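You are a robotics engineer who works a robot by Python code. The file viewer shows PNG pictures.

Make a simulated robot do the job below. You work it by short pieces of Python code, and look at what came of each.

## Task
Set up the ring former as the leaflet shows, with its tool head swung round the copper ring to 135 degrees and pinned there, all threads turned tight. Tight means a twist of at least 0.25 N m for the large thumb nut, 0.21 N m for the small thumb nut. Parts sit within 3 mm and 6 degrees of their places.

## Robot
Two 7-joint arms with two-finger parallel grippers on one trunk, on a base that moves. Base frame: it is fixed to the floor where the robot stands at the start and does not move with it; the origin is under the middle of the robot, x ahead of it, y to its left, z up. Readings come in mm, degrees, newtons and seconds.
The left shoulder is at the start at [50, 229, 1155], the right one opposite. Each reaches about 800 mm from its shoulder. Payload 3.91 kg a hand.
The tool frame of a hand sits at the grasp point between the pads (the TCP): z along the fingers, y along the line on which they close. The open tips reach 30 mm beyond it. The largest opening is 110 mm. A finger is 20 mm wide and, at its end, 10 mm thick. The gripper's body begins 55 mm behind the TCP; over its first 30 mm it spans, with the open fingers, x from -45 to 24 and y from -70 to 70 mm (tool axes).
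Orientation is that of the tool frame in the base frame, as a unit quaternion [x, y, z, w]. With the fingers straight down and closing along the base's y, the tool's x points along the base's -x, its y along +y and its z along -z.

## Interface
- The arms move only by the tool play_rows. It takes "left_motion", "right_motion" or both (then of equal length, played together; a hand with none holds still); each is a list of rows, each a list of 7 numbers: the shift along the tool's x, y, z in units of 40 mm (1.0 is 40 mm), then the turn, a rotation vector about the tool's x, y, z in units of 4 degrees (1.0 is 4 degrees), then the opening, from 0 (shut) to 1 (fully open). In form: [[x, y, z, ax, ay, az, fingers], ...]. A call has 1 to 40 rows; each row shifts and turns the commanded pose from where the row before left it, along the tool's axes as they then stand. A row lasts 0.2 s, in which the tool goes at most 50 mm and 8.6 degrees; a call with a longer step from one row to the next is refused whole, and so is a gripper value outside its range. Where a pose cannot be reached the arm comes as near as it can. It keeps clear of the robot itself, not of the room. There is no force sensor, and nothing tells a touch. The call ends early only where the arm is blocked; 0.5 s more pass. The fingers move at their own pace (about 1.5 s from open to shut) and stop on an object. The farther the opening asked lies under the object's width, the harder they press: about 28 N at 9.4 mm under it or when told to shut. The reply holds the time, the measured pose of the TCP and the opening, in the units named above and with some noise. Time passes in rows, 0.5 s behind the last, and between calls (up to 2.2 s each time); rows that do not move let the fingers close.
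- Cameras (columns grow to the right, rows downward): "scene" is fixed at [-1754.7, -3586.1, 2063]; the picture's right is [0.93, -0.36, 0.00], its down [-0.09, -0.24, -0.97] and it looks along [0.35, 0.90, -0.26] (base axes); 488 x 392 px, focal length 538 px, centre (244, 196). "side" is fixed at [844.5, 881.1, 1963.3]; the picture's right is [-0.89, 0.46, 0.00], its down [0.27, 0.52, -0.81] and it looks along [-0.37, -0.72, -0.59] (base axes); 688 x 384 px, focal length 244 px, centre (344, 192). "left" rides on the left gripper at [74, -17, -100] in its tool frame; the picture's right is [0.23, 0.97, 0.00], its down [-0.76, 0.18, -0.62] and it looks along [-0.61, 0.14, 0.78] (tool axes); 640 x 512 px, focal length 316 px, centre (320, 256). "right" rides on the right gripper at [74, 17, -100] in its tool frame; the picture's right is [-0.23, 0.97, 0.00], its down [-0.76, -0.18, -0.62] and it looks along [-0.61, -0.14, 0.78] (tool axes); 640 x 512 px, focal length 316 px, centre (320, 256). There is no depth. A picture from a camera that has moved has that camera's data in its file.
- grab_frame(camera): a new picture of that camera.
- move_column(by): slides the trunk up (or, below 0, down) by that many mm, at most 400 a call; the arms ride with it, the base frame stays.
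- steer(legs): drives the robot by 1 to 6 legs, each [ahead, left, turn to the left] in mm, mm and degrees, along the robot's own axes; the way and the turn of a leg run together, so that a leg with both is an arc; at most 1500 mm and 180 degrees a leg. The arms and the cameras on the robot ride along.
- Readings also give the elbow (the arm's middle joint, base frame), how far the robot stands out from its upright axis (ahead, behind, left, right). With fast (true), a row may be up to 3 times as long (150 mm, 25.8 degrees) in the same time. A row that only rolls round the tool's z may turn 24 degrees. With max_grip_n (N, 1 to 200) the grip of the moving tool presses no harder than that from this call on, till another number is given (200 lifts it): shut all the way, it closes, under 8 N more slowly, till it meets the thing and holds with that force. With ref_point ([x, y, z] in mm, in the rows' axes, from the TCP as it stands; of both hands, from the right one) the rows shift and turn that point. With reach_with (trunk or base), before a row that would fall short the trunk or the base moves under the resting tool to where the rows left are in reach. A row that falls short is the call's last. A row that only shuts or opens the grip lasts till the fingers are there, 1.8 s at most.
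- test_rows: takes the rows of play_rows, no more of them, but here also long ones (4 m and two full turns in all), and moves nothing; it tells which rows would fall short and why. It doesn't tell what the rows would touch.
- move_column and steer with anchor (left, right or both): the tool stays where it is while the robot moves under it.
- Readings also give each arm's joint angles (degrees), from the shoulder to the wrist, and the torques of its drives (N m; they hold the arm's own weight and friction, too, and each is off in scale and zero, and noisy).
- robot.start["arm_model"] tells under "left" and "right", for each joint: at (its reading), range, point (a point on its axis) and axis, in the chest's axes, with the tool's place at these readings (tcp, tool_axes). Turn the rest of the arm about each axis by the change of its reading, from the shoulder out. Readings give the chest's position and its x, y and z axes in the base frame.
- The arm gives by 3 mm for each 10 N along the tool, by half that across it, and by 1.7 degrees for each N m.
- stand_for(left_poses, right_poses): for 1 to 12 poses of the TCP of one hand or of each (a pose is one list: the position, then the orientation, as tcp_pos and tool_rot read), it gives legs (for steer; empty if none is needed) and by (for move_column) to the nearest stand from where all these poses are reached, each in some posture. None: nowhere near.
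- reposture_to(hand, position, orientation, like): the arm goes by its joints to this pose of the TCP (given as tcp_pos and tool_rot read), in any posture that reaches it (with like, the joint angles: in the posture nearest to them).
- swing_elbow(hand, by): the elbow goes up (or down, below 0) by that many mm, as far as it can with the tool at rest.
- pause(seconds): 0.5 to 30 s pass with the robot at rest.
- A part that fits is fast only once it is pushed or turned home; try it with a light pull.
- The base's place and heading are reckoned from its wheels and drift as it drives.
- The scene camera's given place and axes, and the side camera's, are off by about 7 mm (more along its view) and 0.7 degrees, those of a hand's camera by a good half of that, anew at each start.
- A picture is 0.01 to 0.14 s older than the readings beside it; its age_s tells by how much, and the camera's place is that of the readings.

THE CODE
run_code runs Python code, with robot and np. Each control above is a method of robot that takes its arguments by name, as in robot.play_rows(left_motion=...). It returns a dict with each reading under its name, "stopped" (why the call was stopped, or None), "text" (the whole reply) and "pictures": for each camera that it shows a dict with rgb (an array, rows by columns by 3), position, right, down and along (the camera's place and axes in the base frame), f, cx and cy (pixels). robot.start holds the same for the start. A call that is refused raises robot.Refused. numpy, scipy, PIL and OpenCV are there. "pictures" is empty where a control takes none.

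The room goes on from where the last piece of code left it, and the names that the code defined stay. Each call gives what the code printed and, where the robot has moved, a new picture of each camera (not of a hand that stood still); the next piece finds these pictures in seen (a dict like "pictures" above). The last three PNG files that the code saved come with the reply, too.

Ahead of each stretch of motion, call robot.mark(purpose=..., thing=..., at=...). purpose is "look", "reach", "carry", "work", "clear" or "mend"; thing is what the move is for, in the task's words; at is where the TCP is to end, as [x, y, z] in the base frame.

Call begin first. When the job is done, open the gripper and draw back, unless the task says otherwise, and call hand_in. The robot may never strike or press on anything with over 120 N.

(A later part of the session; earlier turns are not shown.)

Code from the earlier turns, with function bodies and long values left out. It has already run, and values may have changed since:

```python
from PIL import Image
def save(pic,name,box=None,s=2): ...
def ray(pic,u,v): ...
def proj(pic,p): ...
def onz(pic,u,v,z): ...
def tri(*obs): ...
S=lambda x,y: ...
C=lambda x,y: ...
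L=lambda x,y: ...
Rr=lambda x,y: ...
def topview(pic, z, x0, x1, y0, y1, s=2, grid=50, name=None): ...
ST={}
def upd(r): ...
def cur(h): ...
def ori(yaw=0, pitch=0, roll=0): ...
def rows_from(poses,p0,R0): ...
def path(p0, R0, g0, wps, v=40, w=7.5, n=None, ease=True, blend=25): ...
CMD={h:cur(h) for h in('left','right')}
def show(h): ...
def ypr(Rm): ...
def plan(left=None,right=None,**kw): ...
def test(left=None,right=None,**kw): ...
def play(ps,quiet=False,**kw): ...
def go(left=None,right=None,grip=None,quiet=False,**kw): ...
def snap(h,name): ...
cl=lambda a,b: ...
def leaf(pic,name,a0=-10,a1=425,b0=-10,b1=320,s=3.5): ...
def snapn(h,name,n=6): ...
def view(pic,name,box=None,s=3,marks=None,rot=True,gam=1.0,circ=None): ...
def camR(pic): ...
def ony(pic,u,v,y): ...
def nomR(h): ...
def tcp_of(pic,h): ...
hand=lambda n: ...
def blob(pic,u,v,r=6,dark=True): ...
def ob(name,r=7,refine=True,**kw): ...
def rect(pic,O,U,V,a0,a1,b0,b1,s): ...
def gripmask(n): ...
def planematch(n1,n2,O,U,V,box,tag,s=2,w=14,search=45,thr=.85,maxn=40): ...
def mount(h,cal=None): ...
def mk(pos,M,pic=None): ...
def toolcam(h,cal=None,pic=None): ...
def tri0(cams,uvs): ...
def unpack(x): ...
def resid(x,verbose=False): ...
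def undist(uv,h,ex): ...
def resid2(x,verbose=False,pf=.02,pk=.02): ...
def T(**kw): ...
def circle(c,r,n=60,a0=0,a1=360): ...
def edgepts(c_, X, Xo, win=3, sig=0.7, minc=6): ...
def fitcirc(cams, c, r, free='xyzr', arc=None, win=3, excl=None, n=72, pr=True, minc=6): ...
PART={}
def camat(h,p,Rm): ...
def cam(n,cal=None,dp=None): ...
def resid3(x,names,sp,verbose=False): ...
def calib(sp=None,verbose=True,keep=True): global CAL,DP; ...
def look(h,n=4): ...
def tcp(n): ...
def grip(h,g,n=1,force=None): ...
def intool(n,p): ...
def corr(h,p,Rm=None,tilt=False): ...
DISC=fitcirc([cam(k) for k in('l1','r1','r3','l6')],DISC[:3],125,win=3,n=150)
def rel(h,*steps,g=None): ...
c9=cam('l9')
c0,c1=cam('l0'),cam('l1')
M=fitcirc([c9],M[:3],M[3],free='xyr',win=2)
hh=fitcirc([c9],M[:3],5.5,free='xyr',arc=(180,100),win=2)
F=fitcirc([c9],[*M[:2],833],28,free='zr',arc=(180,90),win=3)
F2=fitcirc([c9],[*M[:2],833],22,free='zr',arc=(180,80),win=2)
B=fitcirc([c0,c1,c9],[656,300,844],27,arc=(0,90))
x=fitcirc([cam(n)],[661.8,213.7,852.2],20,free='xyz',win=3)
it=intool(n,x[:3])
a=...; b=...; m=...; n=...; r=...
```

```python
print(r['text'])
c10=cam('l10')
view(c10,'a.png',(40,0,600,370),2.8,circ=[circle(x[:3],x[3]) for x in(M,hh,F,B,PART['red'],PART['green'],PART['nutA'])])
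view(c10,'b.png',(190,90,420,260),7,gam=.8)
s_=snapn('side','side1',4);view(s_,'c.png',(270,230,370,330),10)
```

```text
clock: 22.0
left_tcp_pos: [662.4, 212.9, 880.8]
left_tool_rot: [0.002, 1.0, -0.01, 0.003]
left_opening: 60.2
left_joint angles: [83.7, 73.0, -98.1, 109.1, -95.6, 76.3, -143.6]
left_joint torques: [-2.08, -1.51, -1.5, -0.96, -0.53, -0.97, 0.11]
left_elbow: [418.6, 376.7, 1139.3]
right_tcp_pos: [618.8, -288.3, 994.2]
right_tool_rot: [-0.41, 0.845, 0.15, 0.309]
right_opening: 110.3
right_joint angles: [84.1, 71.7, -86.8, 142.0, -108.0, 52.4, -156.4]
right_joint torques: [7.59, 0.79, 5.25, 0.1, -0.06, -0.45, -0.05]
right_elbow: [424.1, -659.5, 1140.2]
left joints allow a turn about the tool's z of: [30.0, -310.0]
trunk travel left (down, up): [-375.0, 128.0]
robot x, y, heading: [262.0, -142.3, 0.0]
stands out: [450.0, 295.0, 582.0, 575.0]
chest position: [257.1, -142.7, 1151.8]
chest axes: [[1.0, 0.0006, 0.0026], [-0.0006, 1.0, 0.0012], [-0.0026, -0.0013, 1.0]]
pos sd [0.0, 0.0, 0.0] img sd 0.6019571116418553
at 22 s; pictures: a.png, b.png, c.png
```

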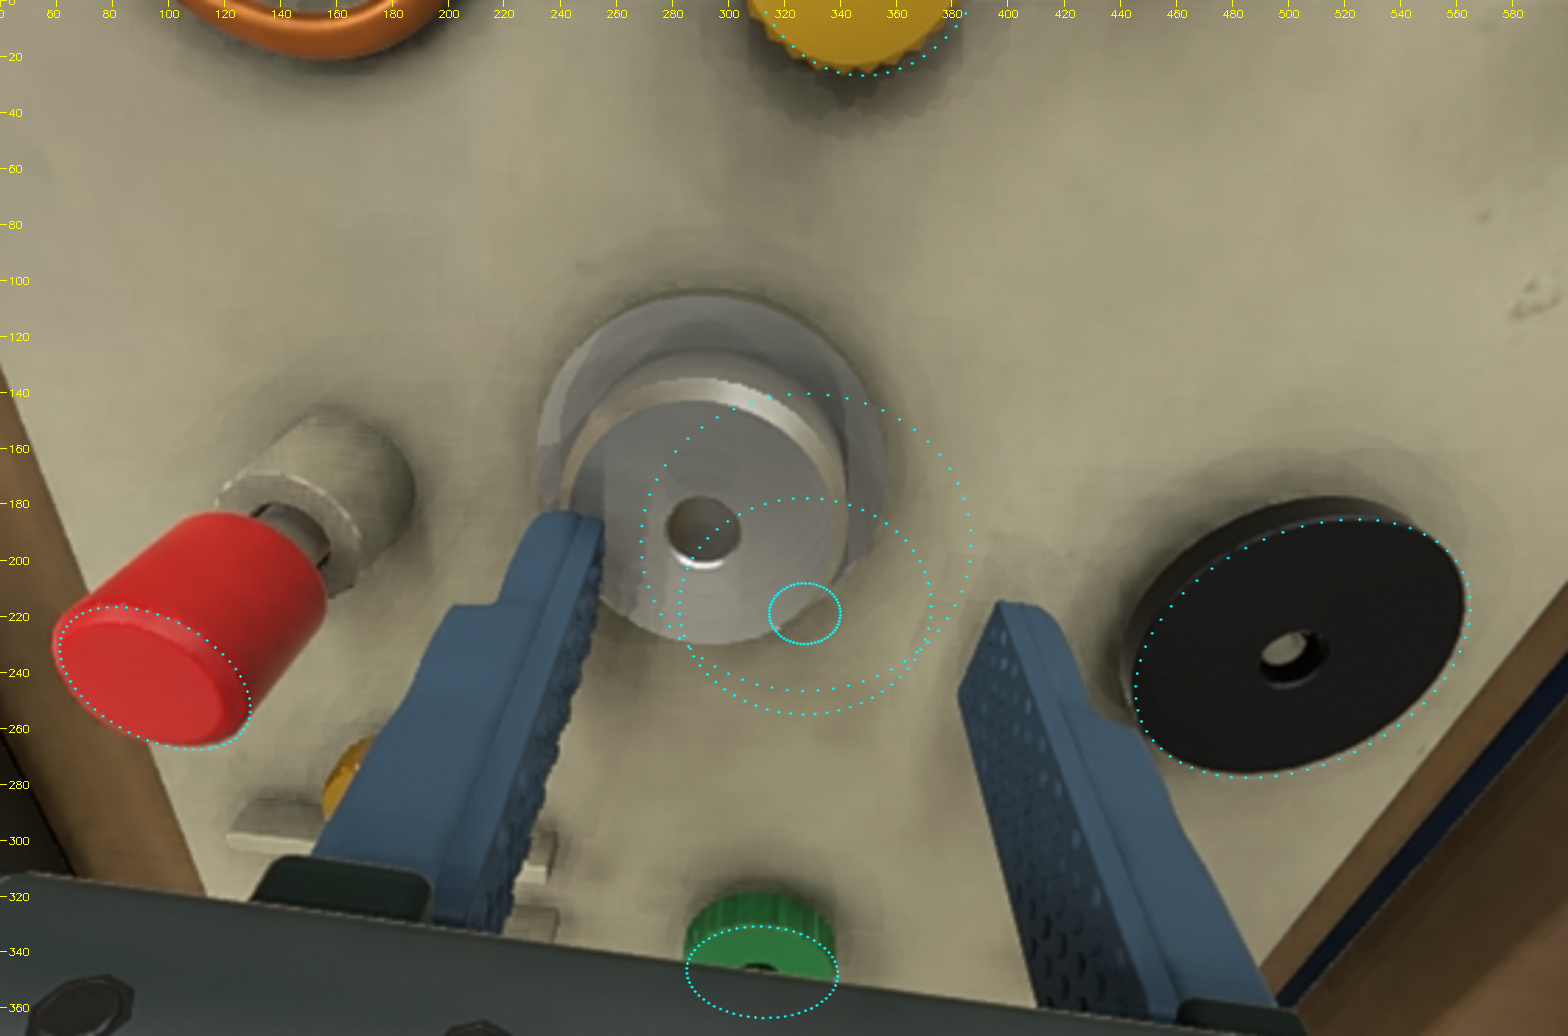

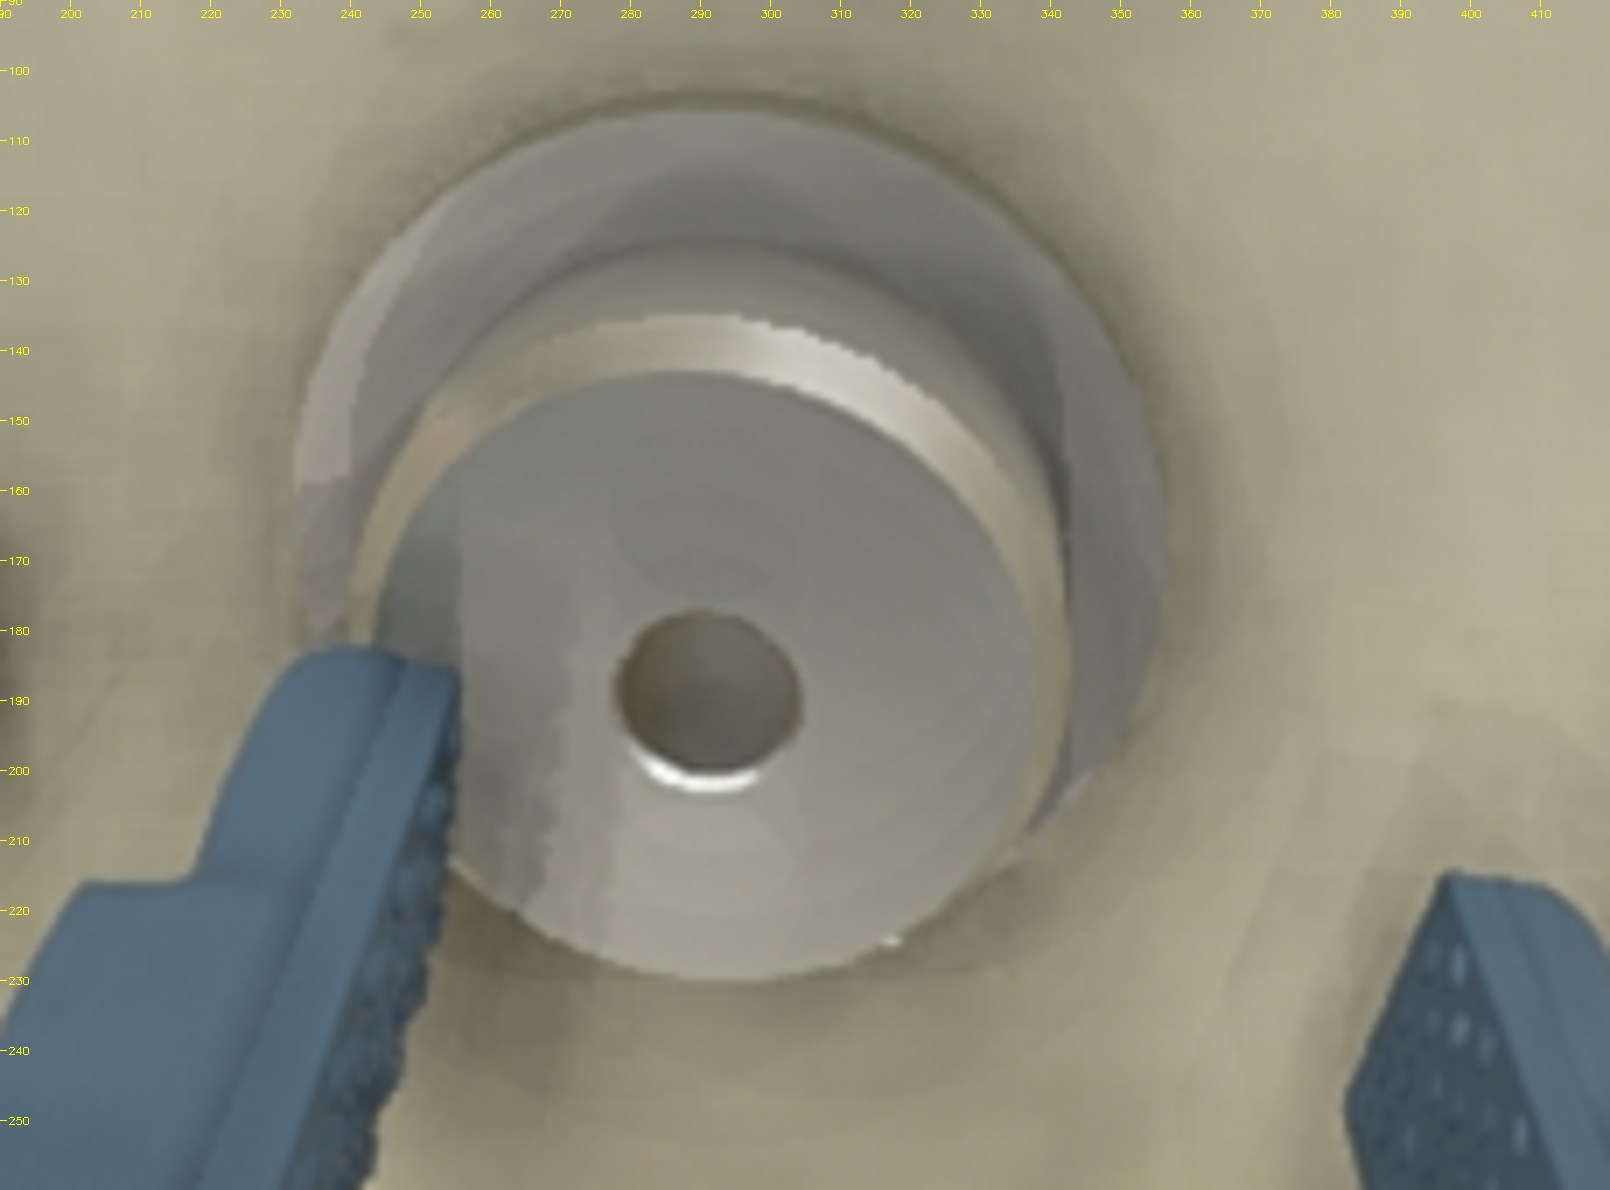

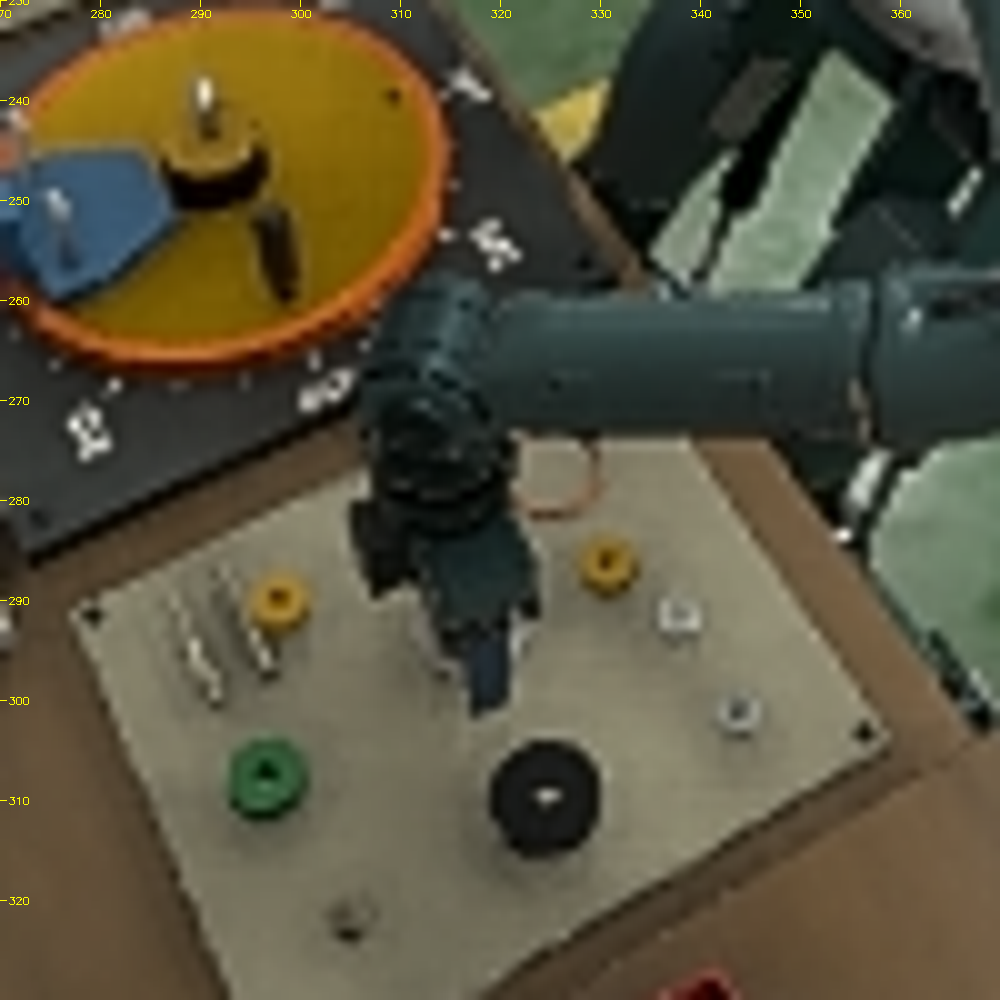

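```python
p0=onz(c10,291.2,189.8,852); M2=fitcirc([c10],p0,20,free='xy',win=3,excl=lambda U,q:q[:,0]<258); print(M2[:3]-M[:3])
robot.mark(purpose="mend",thing="mandrel",at=[M2[0],M2[1],895])
p=CMD['left'][0]
r=play({'left':[(np.array([p[0],p[1],z]),ori(0),.62) for z in(880,890)]+[(np.array([(p[0]+M2[0])/2,(p[1]+M2[1])/2,895]),ori(0),.62),(np.array([M2[0],M2[1]-.8,895]),ori(0),.62)]})
n=look('left'); M3=fitcirc([cam(n)],M2[:3],20,free='xy',win=4);print(intool(n,M3[:3]))
view(cam(n),'a.png',(200,90,450,270),5,circ=[circle(M3[:3],20)])
```

```text
circle [651.7  195.55 852.  ] d 40.00 n 44 in 41 mad 0.13
[-10.25 -18.18  -0.37]
left tcp [651.5 194.9 895.6] yaw/pitch/roll [ 0.23 -0.11  0.  ] open 68.3 err [-0.2   0.15  0.6 ] rot err [0.   0.11 0.23] 
   q [84.8, 72.8, -96.9, 114.1, -96.3, 80.0, -138.0] tq [8.06, 0.29, 6.41, 0.1, 0.13, 0.09, 0.0] elbow [417.9, 378.8, 1138.9] chest [259.0, -142.5, 1152.4] t 23.2
l11 tcp [651.88 195.66 894.78] ypr [ 0.18 -0.06  0.09] vs cmd [ 0.17  0.9  -0.22] open 68.3
   circle [651.09 192.92 852.  ] d 40.00 n 15 in 11 mad 0.33
[ 0.75 -2.8  42.78]
at 23 s; pictures: scene, left, side, a.png
```

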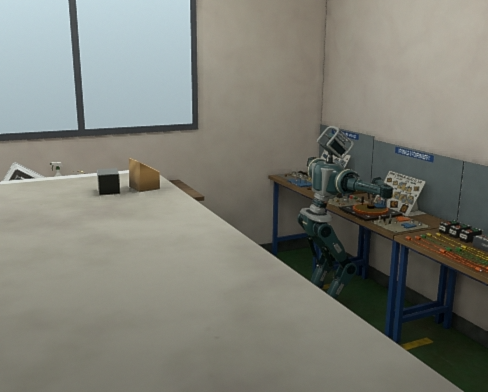

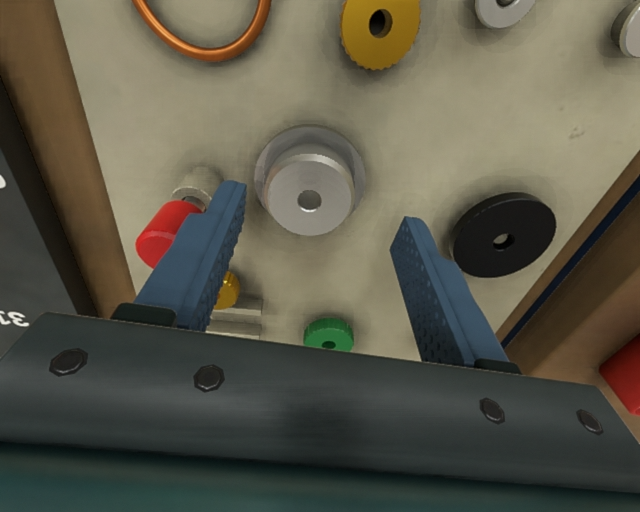

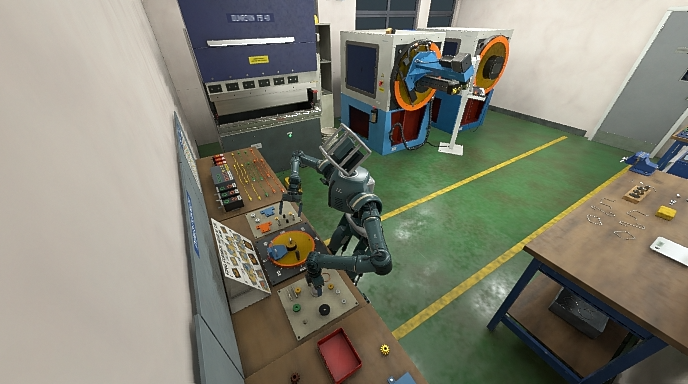

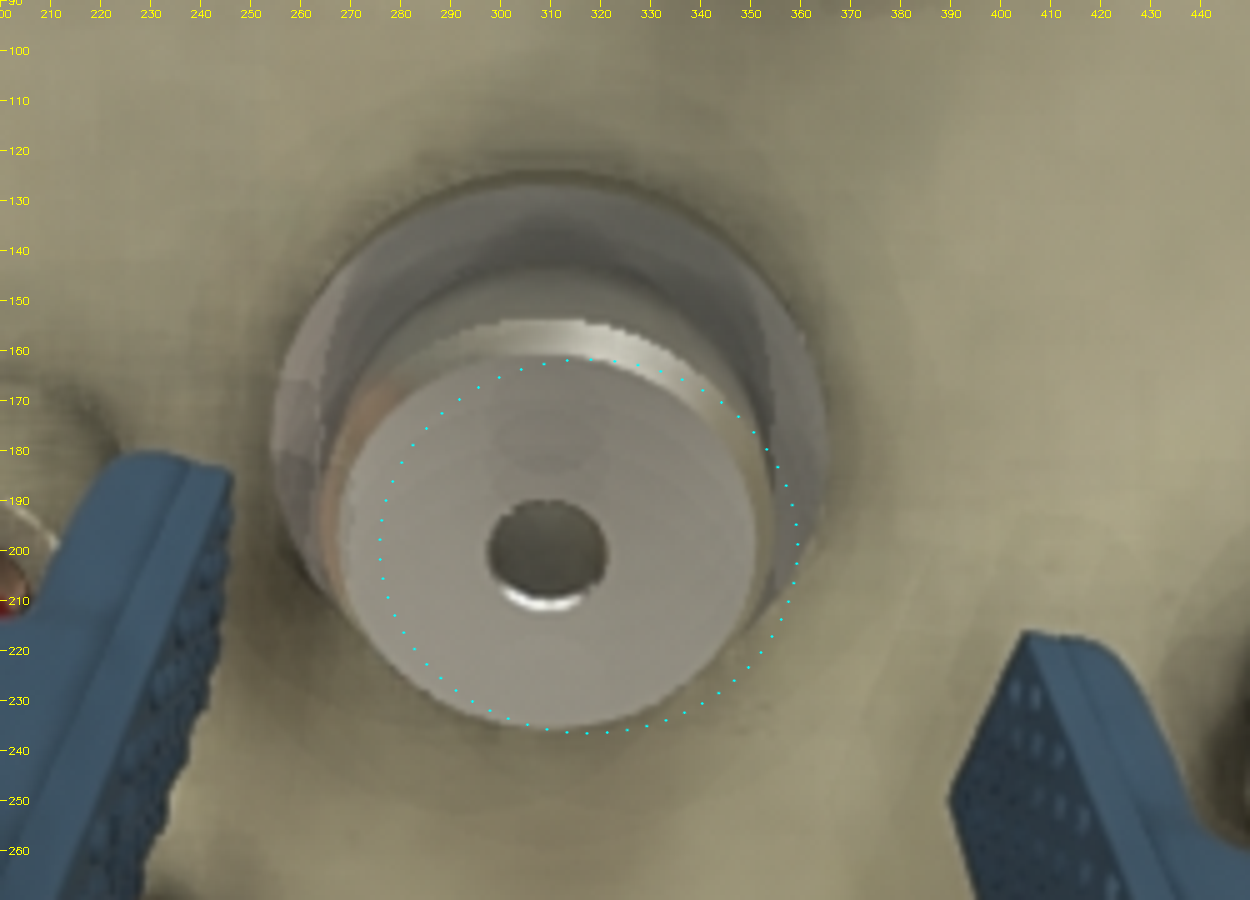

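```python
M3=fitcirc([cam('l11')],onz(cam('l11'),309.4,200.8,852),20,free='xy',win=3)
upd(robot.pause(seconds=.5)); n=look('left'); M4=fitcirc([cam(n)],M3[:3],20,free='xy',win=3)
if np.linalg.norm(M4[:2]-M3[:2])<.7:
    robot.mark(purpose="reach",thing="mandrel",at=[M4[0],M4[1],866.5])
    p,Rm=corr('left',[M4[0],M4[1],866.5],ori(-25))
    r=go(left=[(p+[0,0,24],Rm,.55),(p,Rm,.55)],v=12)
    n=look('left'); x=fitcirc([cam(n)],M4[:3],20,free='xy',win=3); print(intool(n,x[:3]))
    view(cam(n),'a.png',(200,130,450,310),5,circ=[circle(x[:3],20)])
```

```text
circle [651.46 188.95 852.  ] d 40.00 n 67 in 65 mad 0.12
l12 tcp [651.95 195.73 894.59] ypr [ 0.14 -0.11  0.03] vs cmd [ 0.24  0.98 -0.41] open 68.3
   circle [651.48 188.93 852.  ] d 40.00 n 68 in 67 mad 0.11
left tcp [651.7 187.2 866.5] yaw/pitch/roll [-24.96  -0.25   0.06] open 60.4 err [ 0.46 -0.75 -0.41] rot err [0.16 0.2  0.04] 
   q [81.0, 70.8, -97.9, 113.1, -99.3, 76.5, -161.3] tq [8.72, 1.09, 6.2, 0.37, 0.01, 0.07, 0.08] elbow [429.0, 375.6, 1131.2] chest [259.1, -142.4, 1152.4] t 25.4
l13 tcp [651.76 187.22 866.29] ypr [-24.96  -0.27   0.05] vs cmd [ 0.53 -0.74 -0.62] open 60.4
   circle [651.81 188.42 852.  ] d 40.00 n 68 in 63 mad 0.12
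[ 0.39  1.1  14.29]
at 25 s; pictures: scene, left, side, a.png
```

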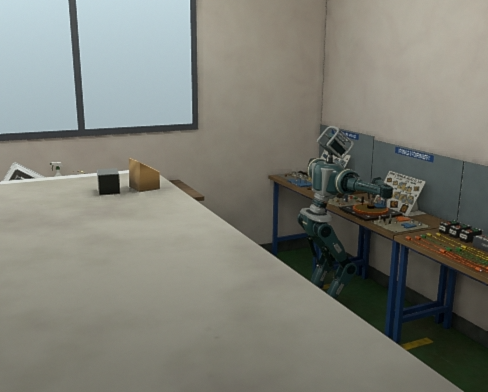

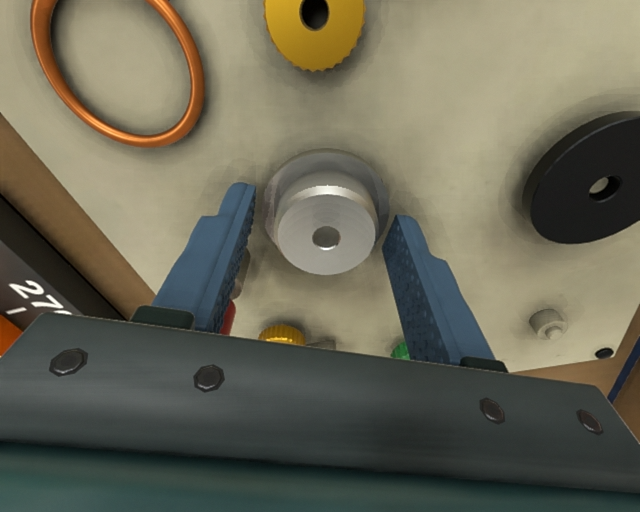

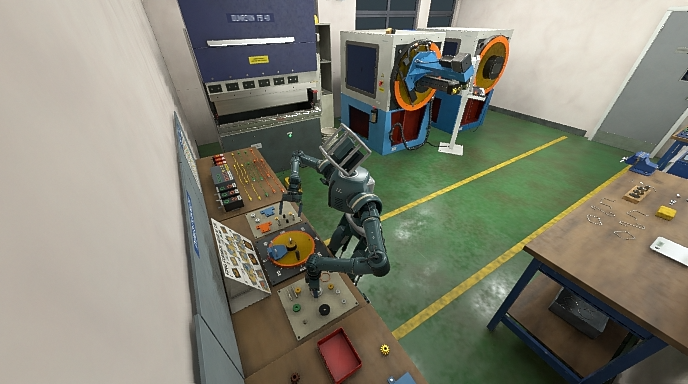

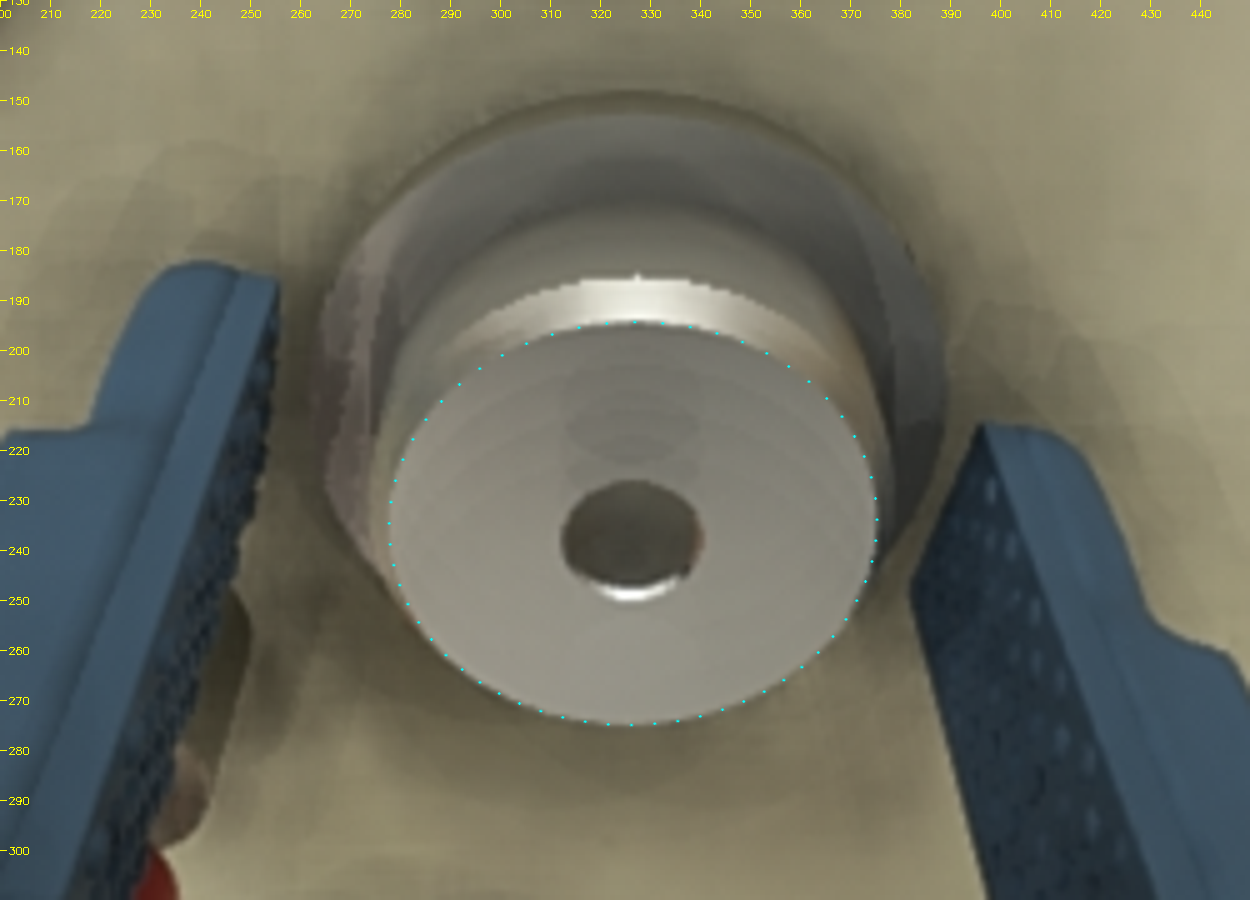

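```python
r=grip('left',0)
if 40<ST['left_opening']<46:
    robot.mark(purpose="carry",thing="mandrel",at=[679.5,-130.5,924])
    p=CMD['left'][0]
    r=go(left=[(p+[0,0,70],ori(-22)),([657,150,985],ori(-20)),([668,40,1003],ori(-20)),([679,-110,1000],ori(-20)),([679.4,-130.3,983],ori(-20))])
    n=look('left');m=look('right')
    pt,Rt=tcp(n); x=fitcirc([cam(n)],pt+Rt.apply([.3,0,14.3]),20,free='xy',win=3); print(intool(n,x[:3])); x2=fitcirc([cam(n)],x[:3],20,free='xyz',win=2);print(intool(n,x2[:3]))
    d=fitcirc([cam(n)],DISC[:3],DISC[3],free='xyz',n=150);d=fitcirc([cam(m)],DISC[:3],DISC[3],free='xyz',n=150)
    a=view(cam(n),None,(240,100,410,300),5,gam=.7,circ=[circle(x[:3],20)]);b=view(cam(m),None,(330,150,440,275),8,gam=.7,circ=[circle(x[:3]-[0,0,24],29),circle(x[:3]-[0,0,18],29)]);Image.fromarray(np.hstack([a,b])).save('a.png')
```

```text
left tcp [651.8 187.2 866.7] yaw/pitch/roll [-24.96  -0.14   0.09] open 43.2 err [ 0.56 -0.75 -0.21] rot err [0.14 0.09 0.04] 
   q [81.0, 70.8, -97.9, 113.1, -99.3, 76.5, -161.3] tq [8.54, 1.22, 6.25, 0.15, 0.03, 0.16, 0.09] elbow [429.0, 375.6, 1131.2] chest [259.0, -142.5, 1152.4] t 26.5
left tcp [ 679.1 -130.9  982.6] yaw/pitch/roll [-20.28   0.09   0.13] open 43.2 err [-0.3 -0.6 -0.4] rot err [ 0.09 -0.13 -0.28] 
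   q [92.9, 17.5, -90.3, 98.1, -87.3, 90.3, -119.8] tq [14.7, 0.26, 7.74, -0.8, 0.02, 0.05, 0.01] elbow [606.7, 158.5, 1173.6] chest [258.4, -141.6, 1155.5] t 29.4
l14 tcp [ 680.   -130.78  982.61] ypr [-20.3   -0.01   0.15] vs cmd [ 0.6  -0.48 -0.39] open 43.2
r8 tcp [ 620.86 -286.9   995.46] ypr [51.7  39.95  0.08] vs cmd [0.86 1.1  0.46] open 110.3
   circle [ 679.52 -130.54  968.31] d 40.00 n 69 in 67 mad 0.23
[ 0.53  0.02 14.3 ]
   circle [ 679.18 -130.51  968.85] d 40.00 n 69 in 68 mad 0.09
[ 0.86 -0.07 13.76]
   circle [ 680.01 -129.9   858.09] d 249.60 n 71 in 58 mad 0.20
   circle [ 680.08 -130.14  857.6 ] d 249.60 n 123 in 118 mad 0.15
at 29 s; pictures: scene, left, side, a.png
```

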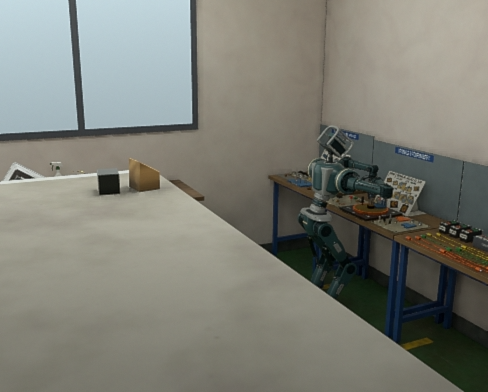

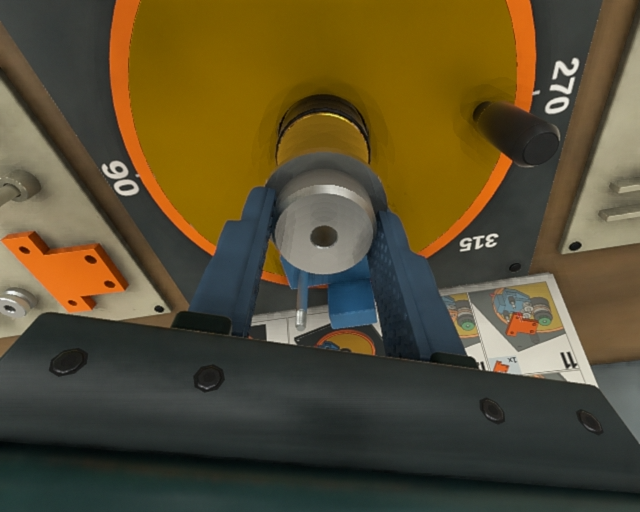

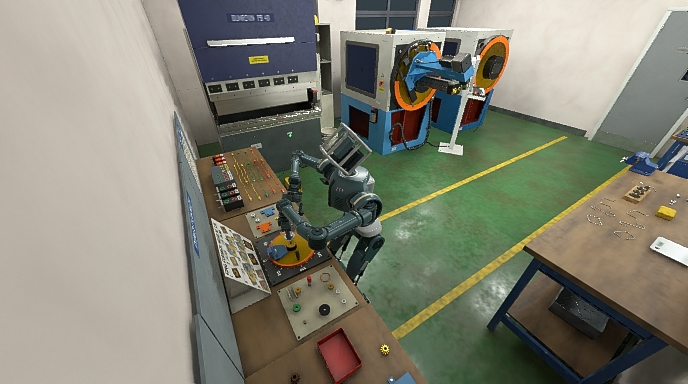

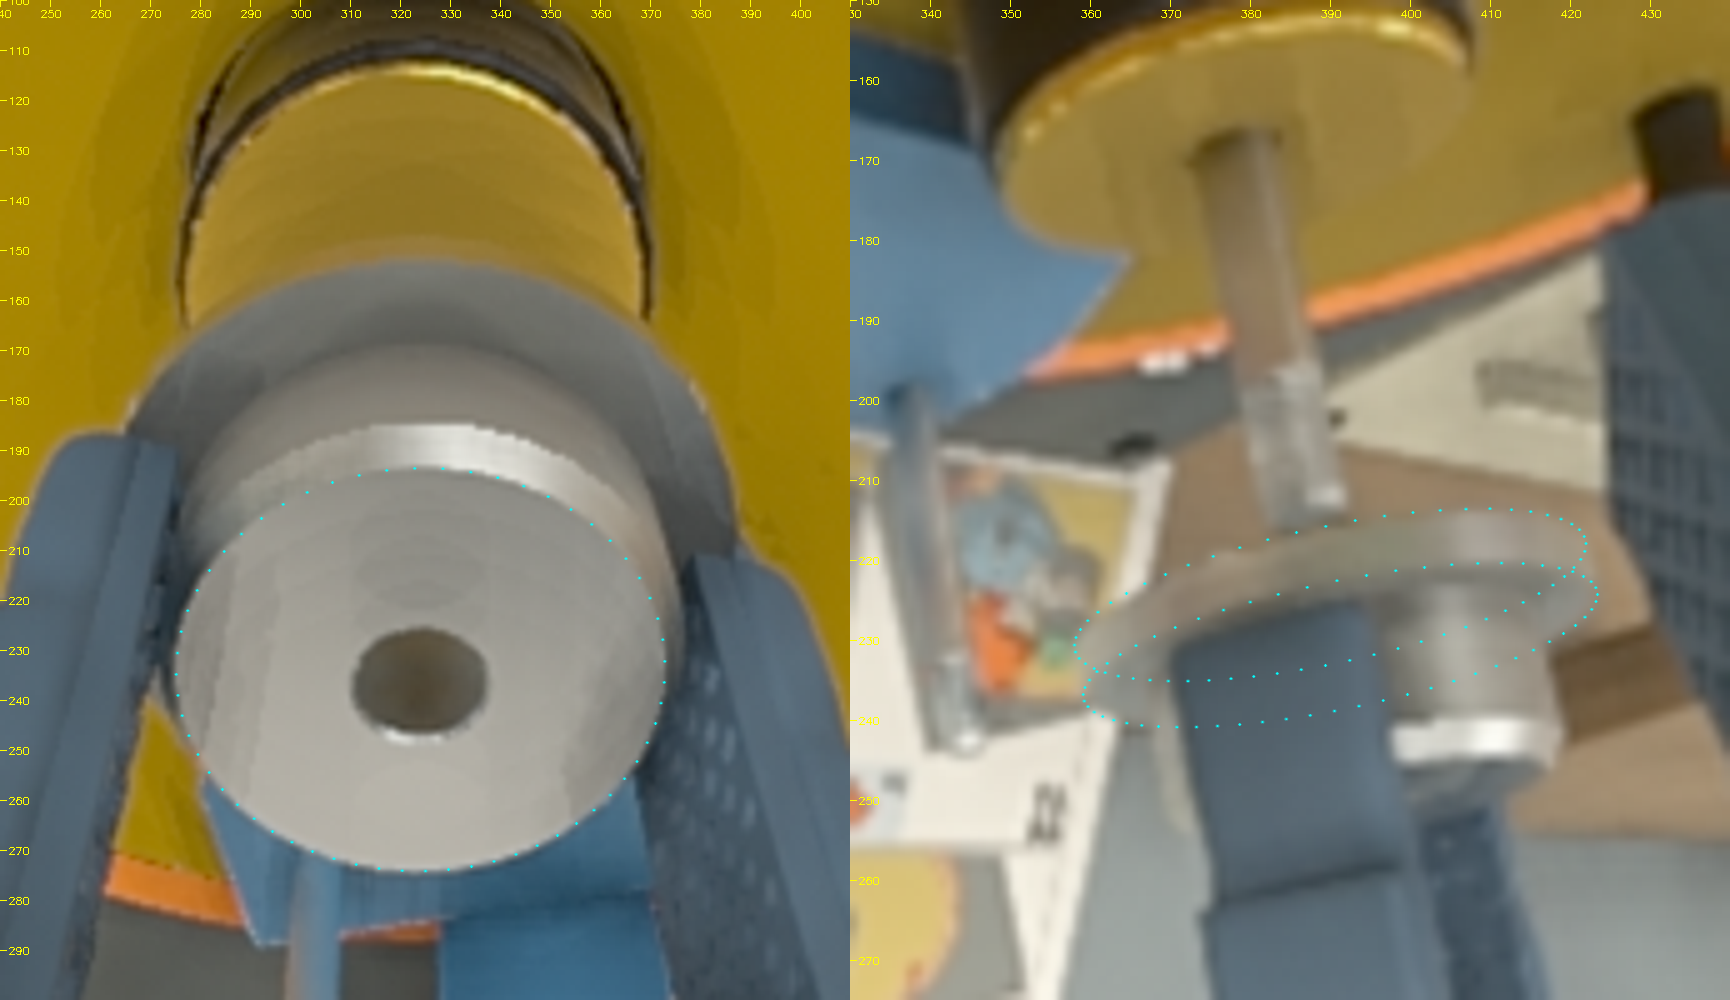

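```python
def zerr(h): return ST[h+'_tcp_pos'][2]-CMD[h][0][2]
r=play({'left':rel('left',(.5,.5,-5),(0,0,-3.5),(0,0,-2.5),(0,0,-2.5),(0,0,-3),(0,0,-3))})
n=look('left')
if tcp(n)[0][2]-CMD['left'][0][2]<2:
    # bottom of the mandrel is 38.1 below the TCP; washer top at 885.6
    dz=885.6+38.1-CMD['left'][0][2]-.3
    r=play({'left':rel('left',*[(0,0,dz*f) for f in(.15,.25,.25,.2,.1,.05)])})
    n=look('left')
m=look('right')
a=view(cam(n),None,(240,100,410,300),5,gam=.7);b=view(cam(m),None,(330,125,440,250),8,gam=.7);Image.fromarray(np.hstack([a,b])).save('a.png')
```

```text
left tcp [ 681.1 -129.6  962.8] yaw/pitch/roll [-19.81  -0.     0.  ] open 43.2 err [ 1.2  0.2 -0.7] rot err [0.   0.   0.19] 
   q [91.0, 17.8, -91.6, 98.2, -89.3, 88.6, -119.5] tq [14.63, 0.29, 7.53, -0.46, 0.02, 0.13, 0.06] elbow [609.1, 162.8, 1158.9] chest [258.4, -141.6, 1155.5] t 30.9
l15 tcp [ 680.94 -129.49  963.51] ypr [-19.86   0.19   0.09] vs cmd [1.04 0.31 0.01] open 43.2
left tcp [ 680.4 -129.7  926.2] yaw/pitch/roll [-19.92  -0.02   0.11] open 43.2 err [0.5 0.1 2.8] rot err [ 0.11 -0.02  0.08] 
   q [89.0, 17.4, -95.5, 97.6, -91.7, 84.5, -119.5] tq [12.66, -0.09, 6.35, -0.78, 0.03, -0.01, 0.05] elbow [612.4, 162.9, 1144.0] chest [259.3, -141.2, 1151.7] t 32.3
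l16 tcp [ 680.27 -130.05  926.  ] ypr [-19.8    0.08  -0.02] vs cmd [ 0.37 -0.25  2.6 ] open 43.2
r9 tcp [ 620.57 -286.96  995.62] ypr [51.73 39.97  0.03] vs cmd [0.57 1.04 0.62] open 110.3
at 32 s; pictures: scene, left, side, a.png
```

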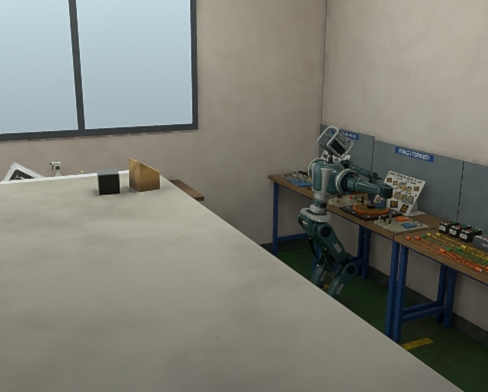

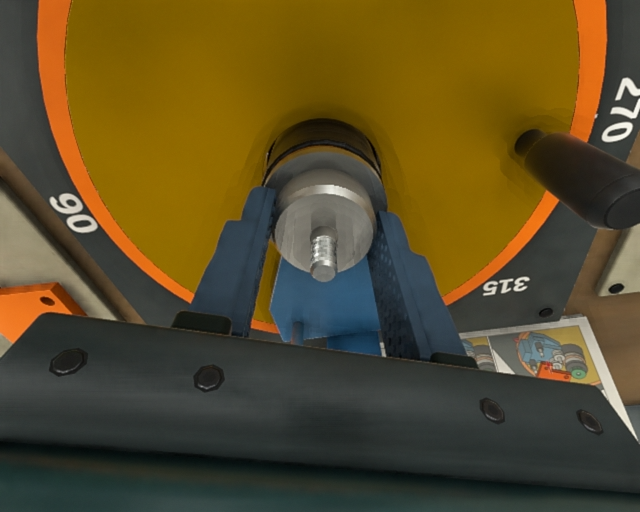

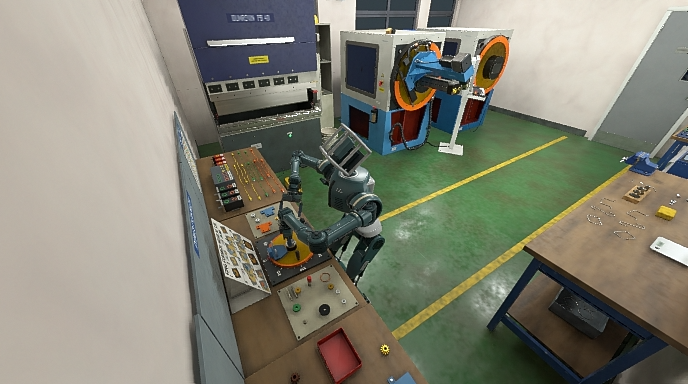

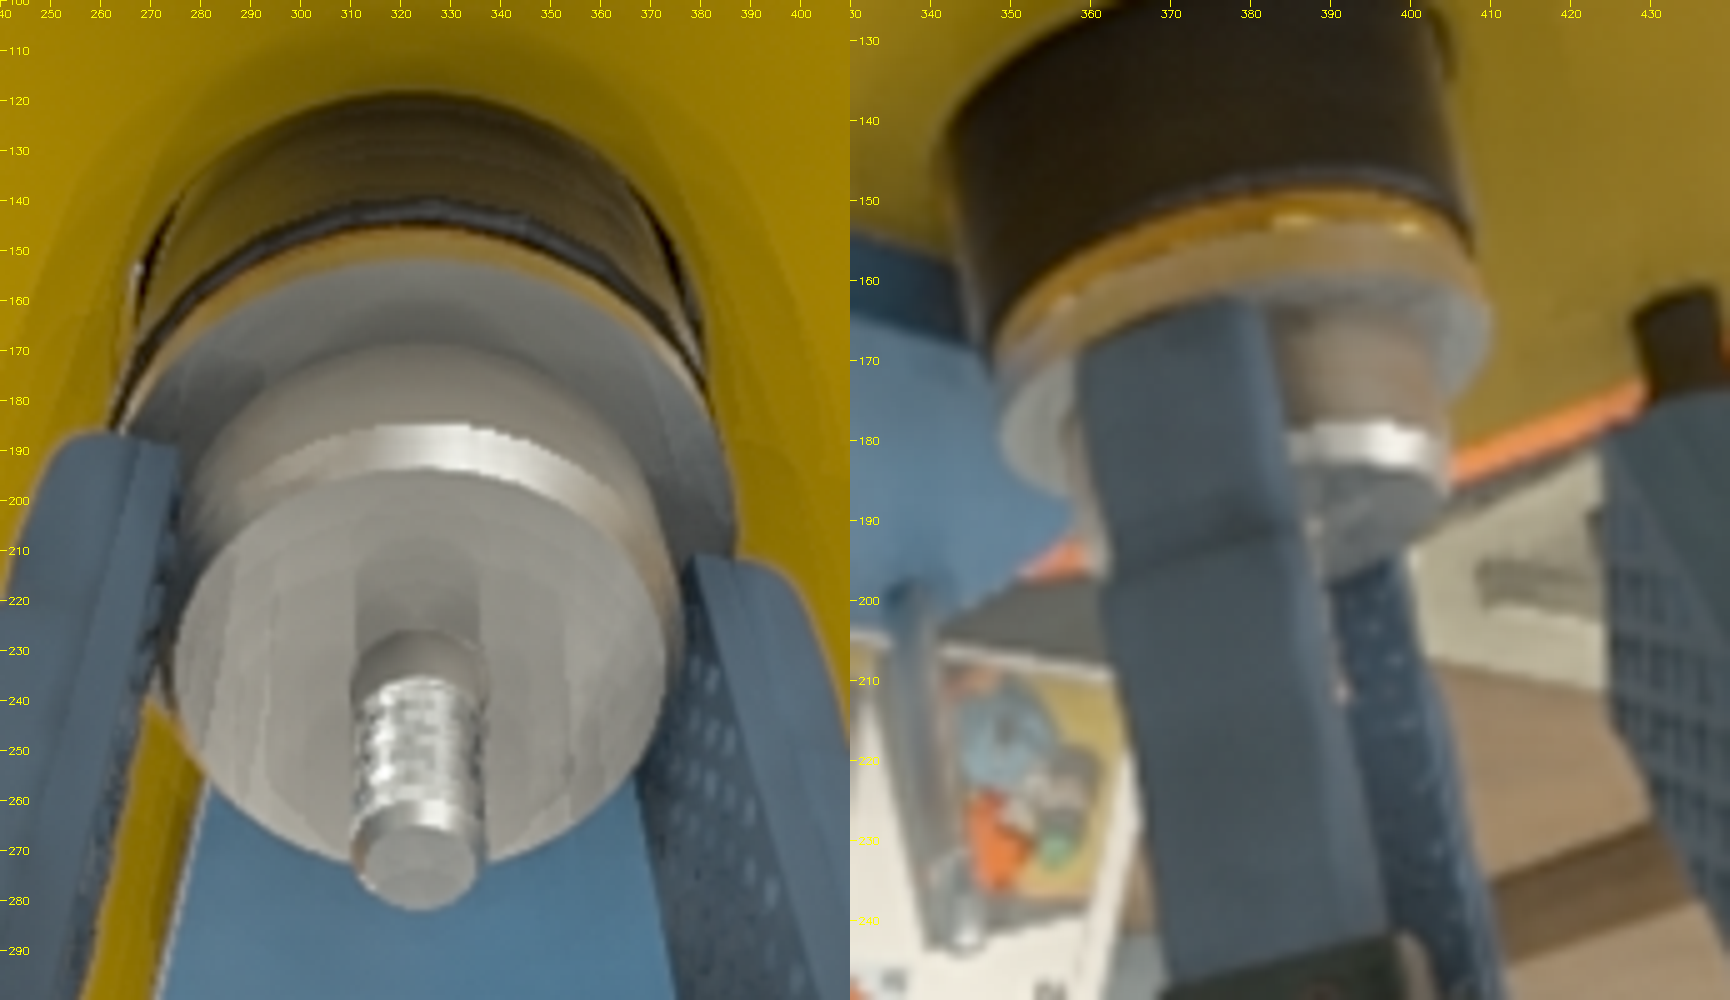

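```python
robot.mark(purpose="clear",thing="mandrel",at=[680,-130,985])
r=grip('left',.58)
robot.mark(purpose="reach",thing="copper ring",at=[579,132,858])
p=CMD['left'][0]
r=go(left=[([p[0],p[1],975],None,.58),([665,-90,995],ori(-18),.6),([600,70,975],ori(-5),.64),([579,131.5,900],ori(0),.64)])
n=look('left');m=look('right')
x=fitcirc([cam(n),cam('l0'),cam('l1'),cam('r3')],[579.5,131.5,830.5],28,win=3);RING=x
x2=fitcirc([cam(n)],x[:3],23,free='xyr',win=3);x=fitcirc([cam(n)],x[:3],28,free='xyr',win=3)
print('mandrel top');fitcirc([cam(m)],[679.6,-130.3,911],20,free='z',arc=(0,80),win=3)
view(cam(n),'a.png',(200,90,450,270),5,gam=.8,circ=[circle(x[:3],x[3]),circle(x2[:3],x2[3])]);view(cam(m),'b.png',(330,125,440,225),9,gam=.7)
```

```text
left tcp [ 679.5 -129.3  924.7] yaw/pitch/roll [-19.81  -0.02   0.11] open 63.4 err [-0.4  0.5  1.3] rot err [ 0.11 -0.02  0.19] 
   q [88.9, 17.4, -95.6, 97.7, -91.9, 84.3, -119.4] tq [13.36, -0.37, 6.72, -0.41, 0.08, 0.09, 0.03] elbow [613.4, 159.3, 1145.4] chest [259.5, -141.3, 1151.6] t 33.1
left tcp [578.4 131.1 898.8] yaw/pitch/roll [-0.11 -0.11 -0.23] open 69.8 err [-0.6 -0.4 -1.2] rot err [-0.23  0.11 -0.11] 
   q [83.9, 73.6, -97.8, 132.7, -100.4, 81.0, -120.1] tq [7.01, 1.11, 5.74, 0.26, 0.14, 0.14, 0.11] elbow [415.5, 378.2, 1139.0] chest [259.5, -141.2, 1152.0] t 35.7
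l17 tcp [578.94 131.67 898.67] ypr [-0.07 -0.1  -0.34] vs cmd [-0.06  0.17 -1.33] open 69.8
r10 tcp [ 620.67 -287.07  995.46] ypr [51.69 39.96  0.08] vs cmd [0.67 0.93 0.46] open 110.3
   circle [579.33 131.55 830.62] d 55.33 n 243 in 172 mad 0.28
   circle [579.07 131.53 830.62] d 47.00 n 66 in 53 mad 0.18
   circle [579.17 131.57 830.62] d 54.98 n 66 in 57 mad 0.17
mandrel top
   circle [ 679.6  -130.3   911.72] d 40.00 n 27 in 21 mad 0.13
at 36 s; pictures: scene, left, side, a.png, b.png
```

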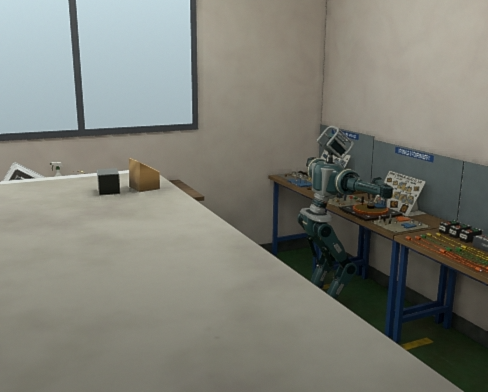

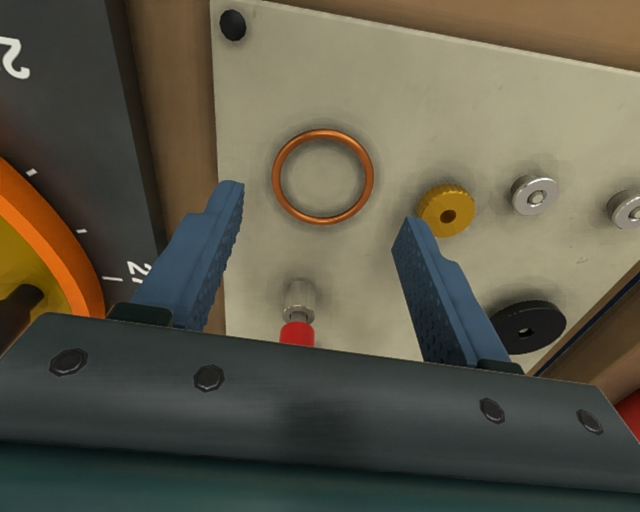

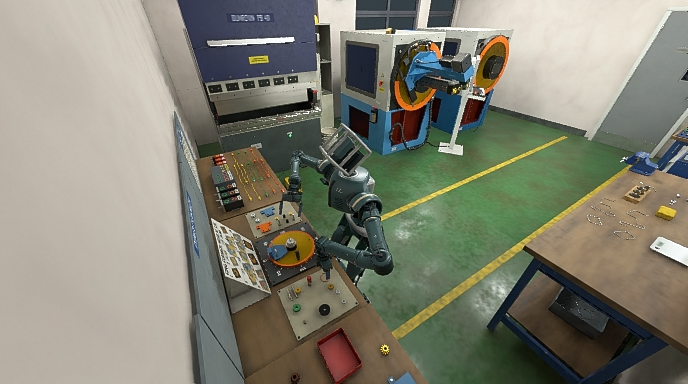

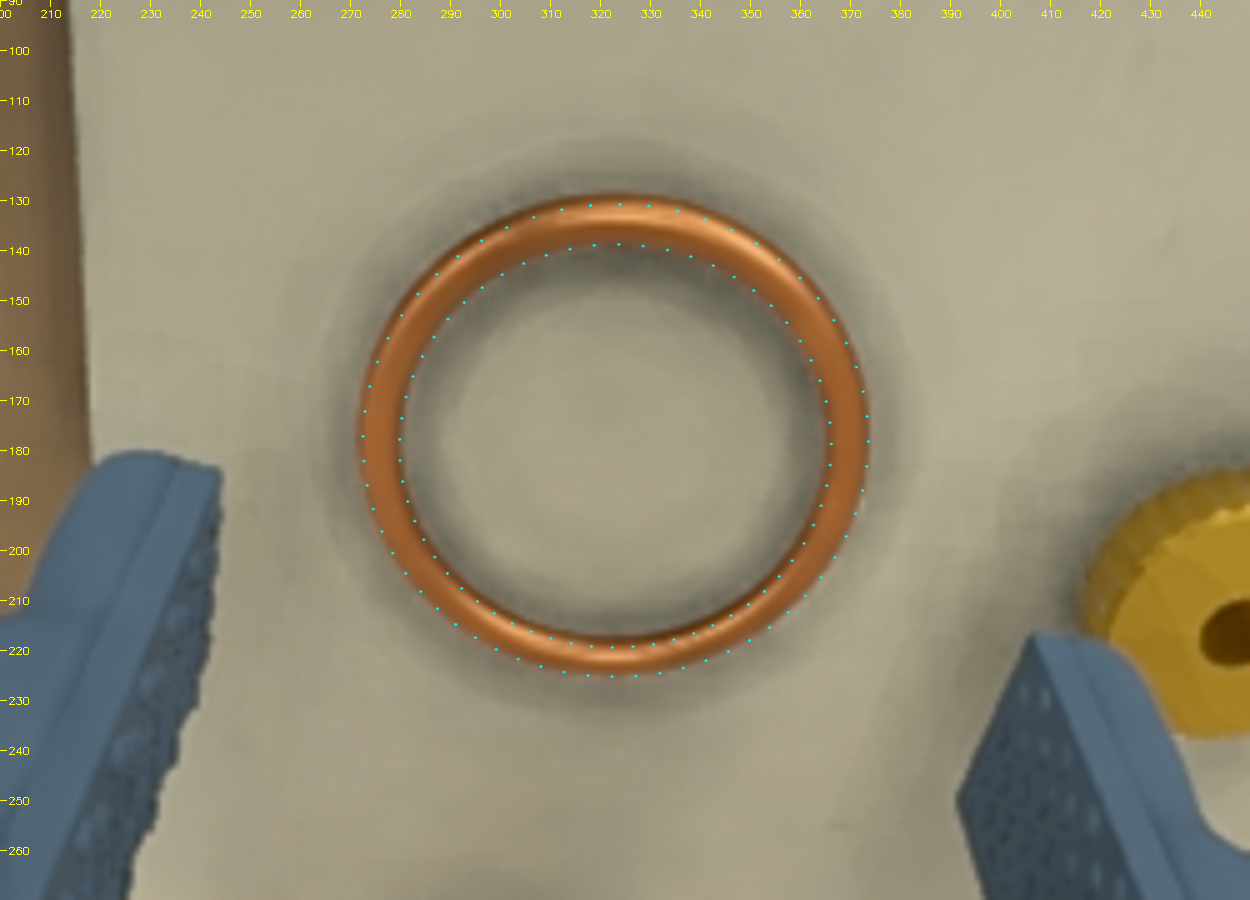

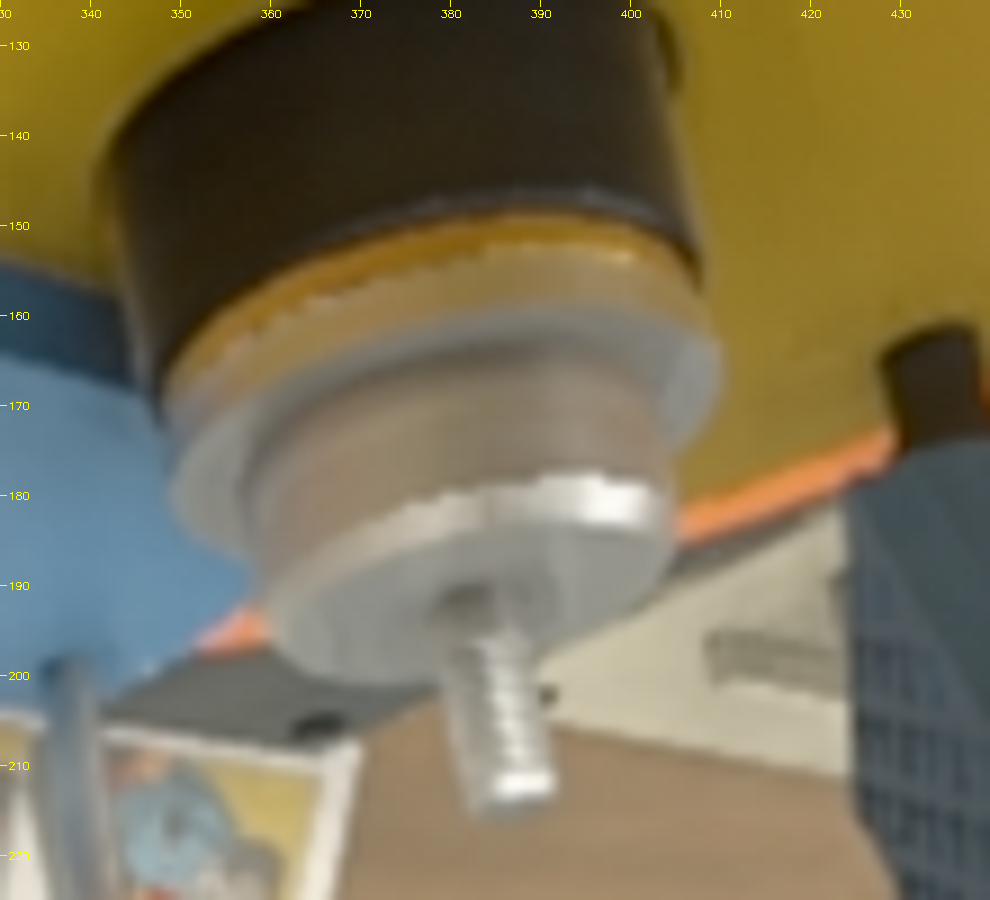

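```python
p=np.array([579,131.3,856.3])
r=play({'left':[(np.array([p[0],p[1],z]),ori(0),.62) for z in(890,875,865,860,857.5,p[2])]})
n=look('left')
x=fitcirc([cam(n)],[579,131.5,829.8],28,free='xy',win=4);print(intool(n,x[:3]))
view(cam(n),'a.png',(200,130,450,310),5,gam=.8,circ=[circle(x[:3],x[3])])
```

```text
left tcp [579.5 131.4 857.6] yaw/pitch/roll [-0.    0.11  0.11] open 67.8 err [0.5 0.1 1.3] rot err [ 0.11 -0.11  0.  ] 
   q [79.3, 71.4, -102.3, 129.9, -107.5, 75.2, -118.8] tq [5.25, 0.61, 4.15, 0.41, -0.07, -0.2, -0.02] elbow [421.3, 373.2, 1128.3] chest [259.0, -140.9, 1156.4] t 37.1
l18 tcp [579.75 131.7  857.39] ypr [ 0.07  0.14 -0.02] vs cmd [0.75 0.4  1.09] open 67.8
   circle [579.61 131.91 829.8 ] d 56.00 n 59 in 54 mad 0.25
[ 0.2   0.22 27.59]
at 37 s; pictures: scene, left, side, a.png
```

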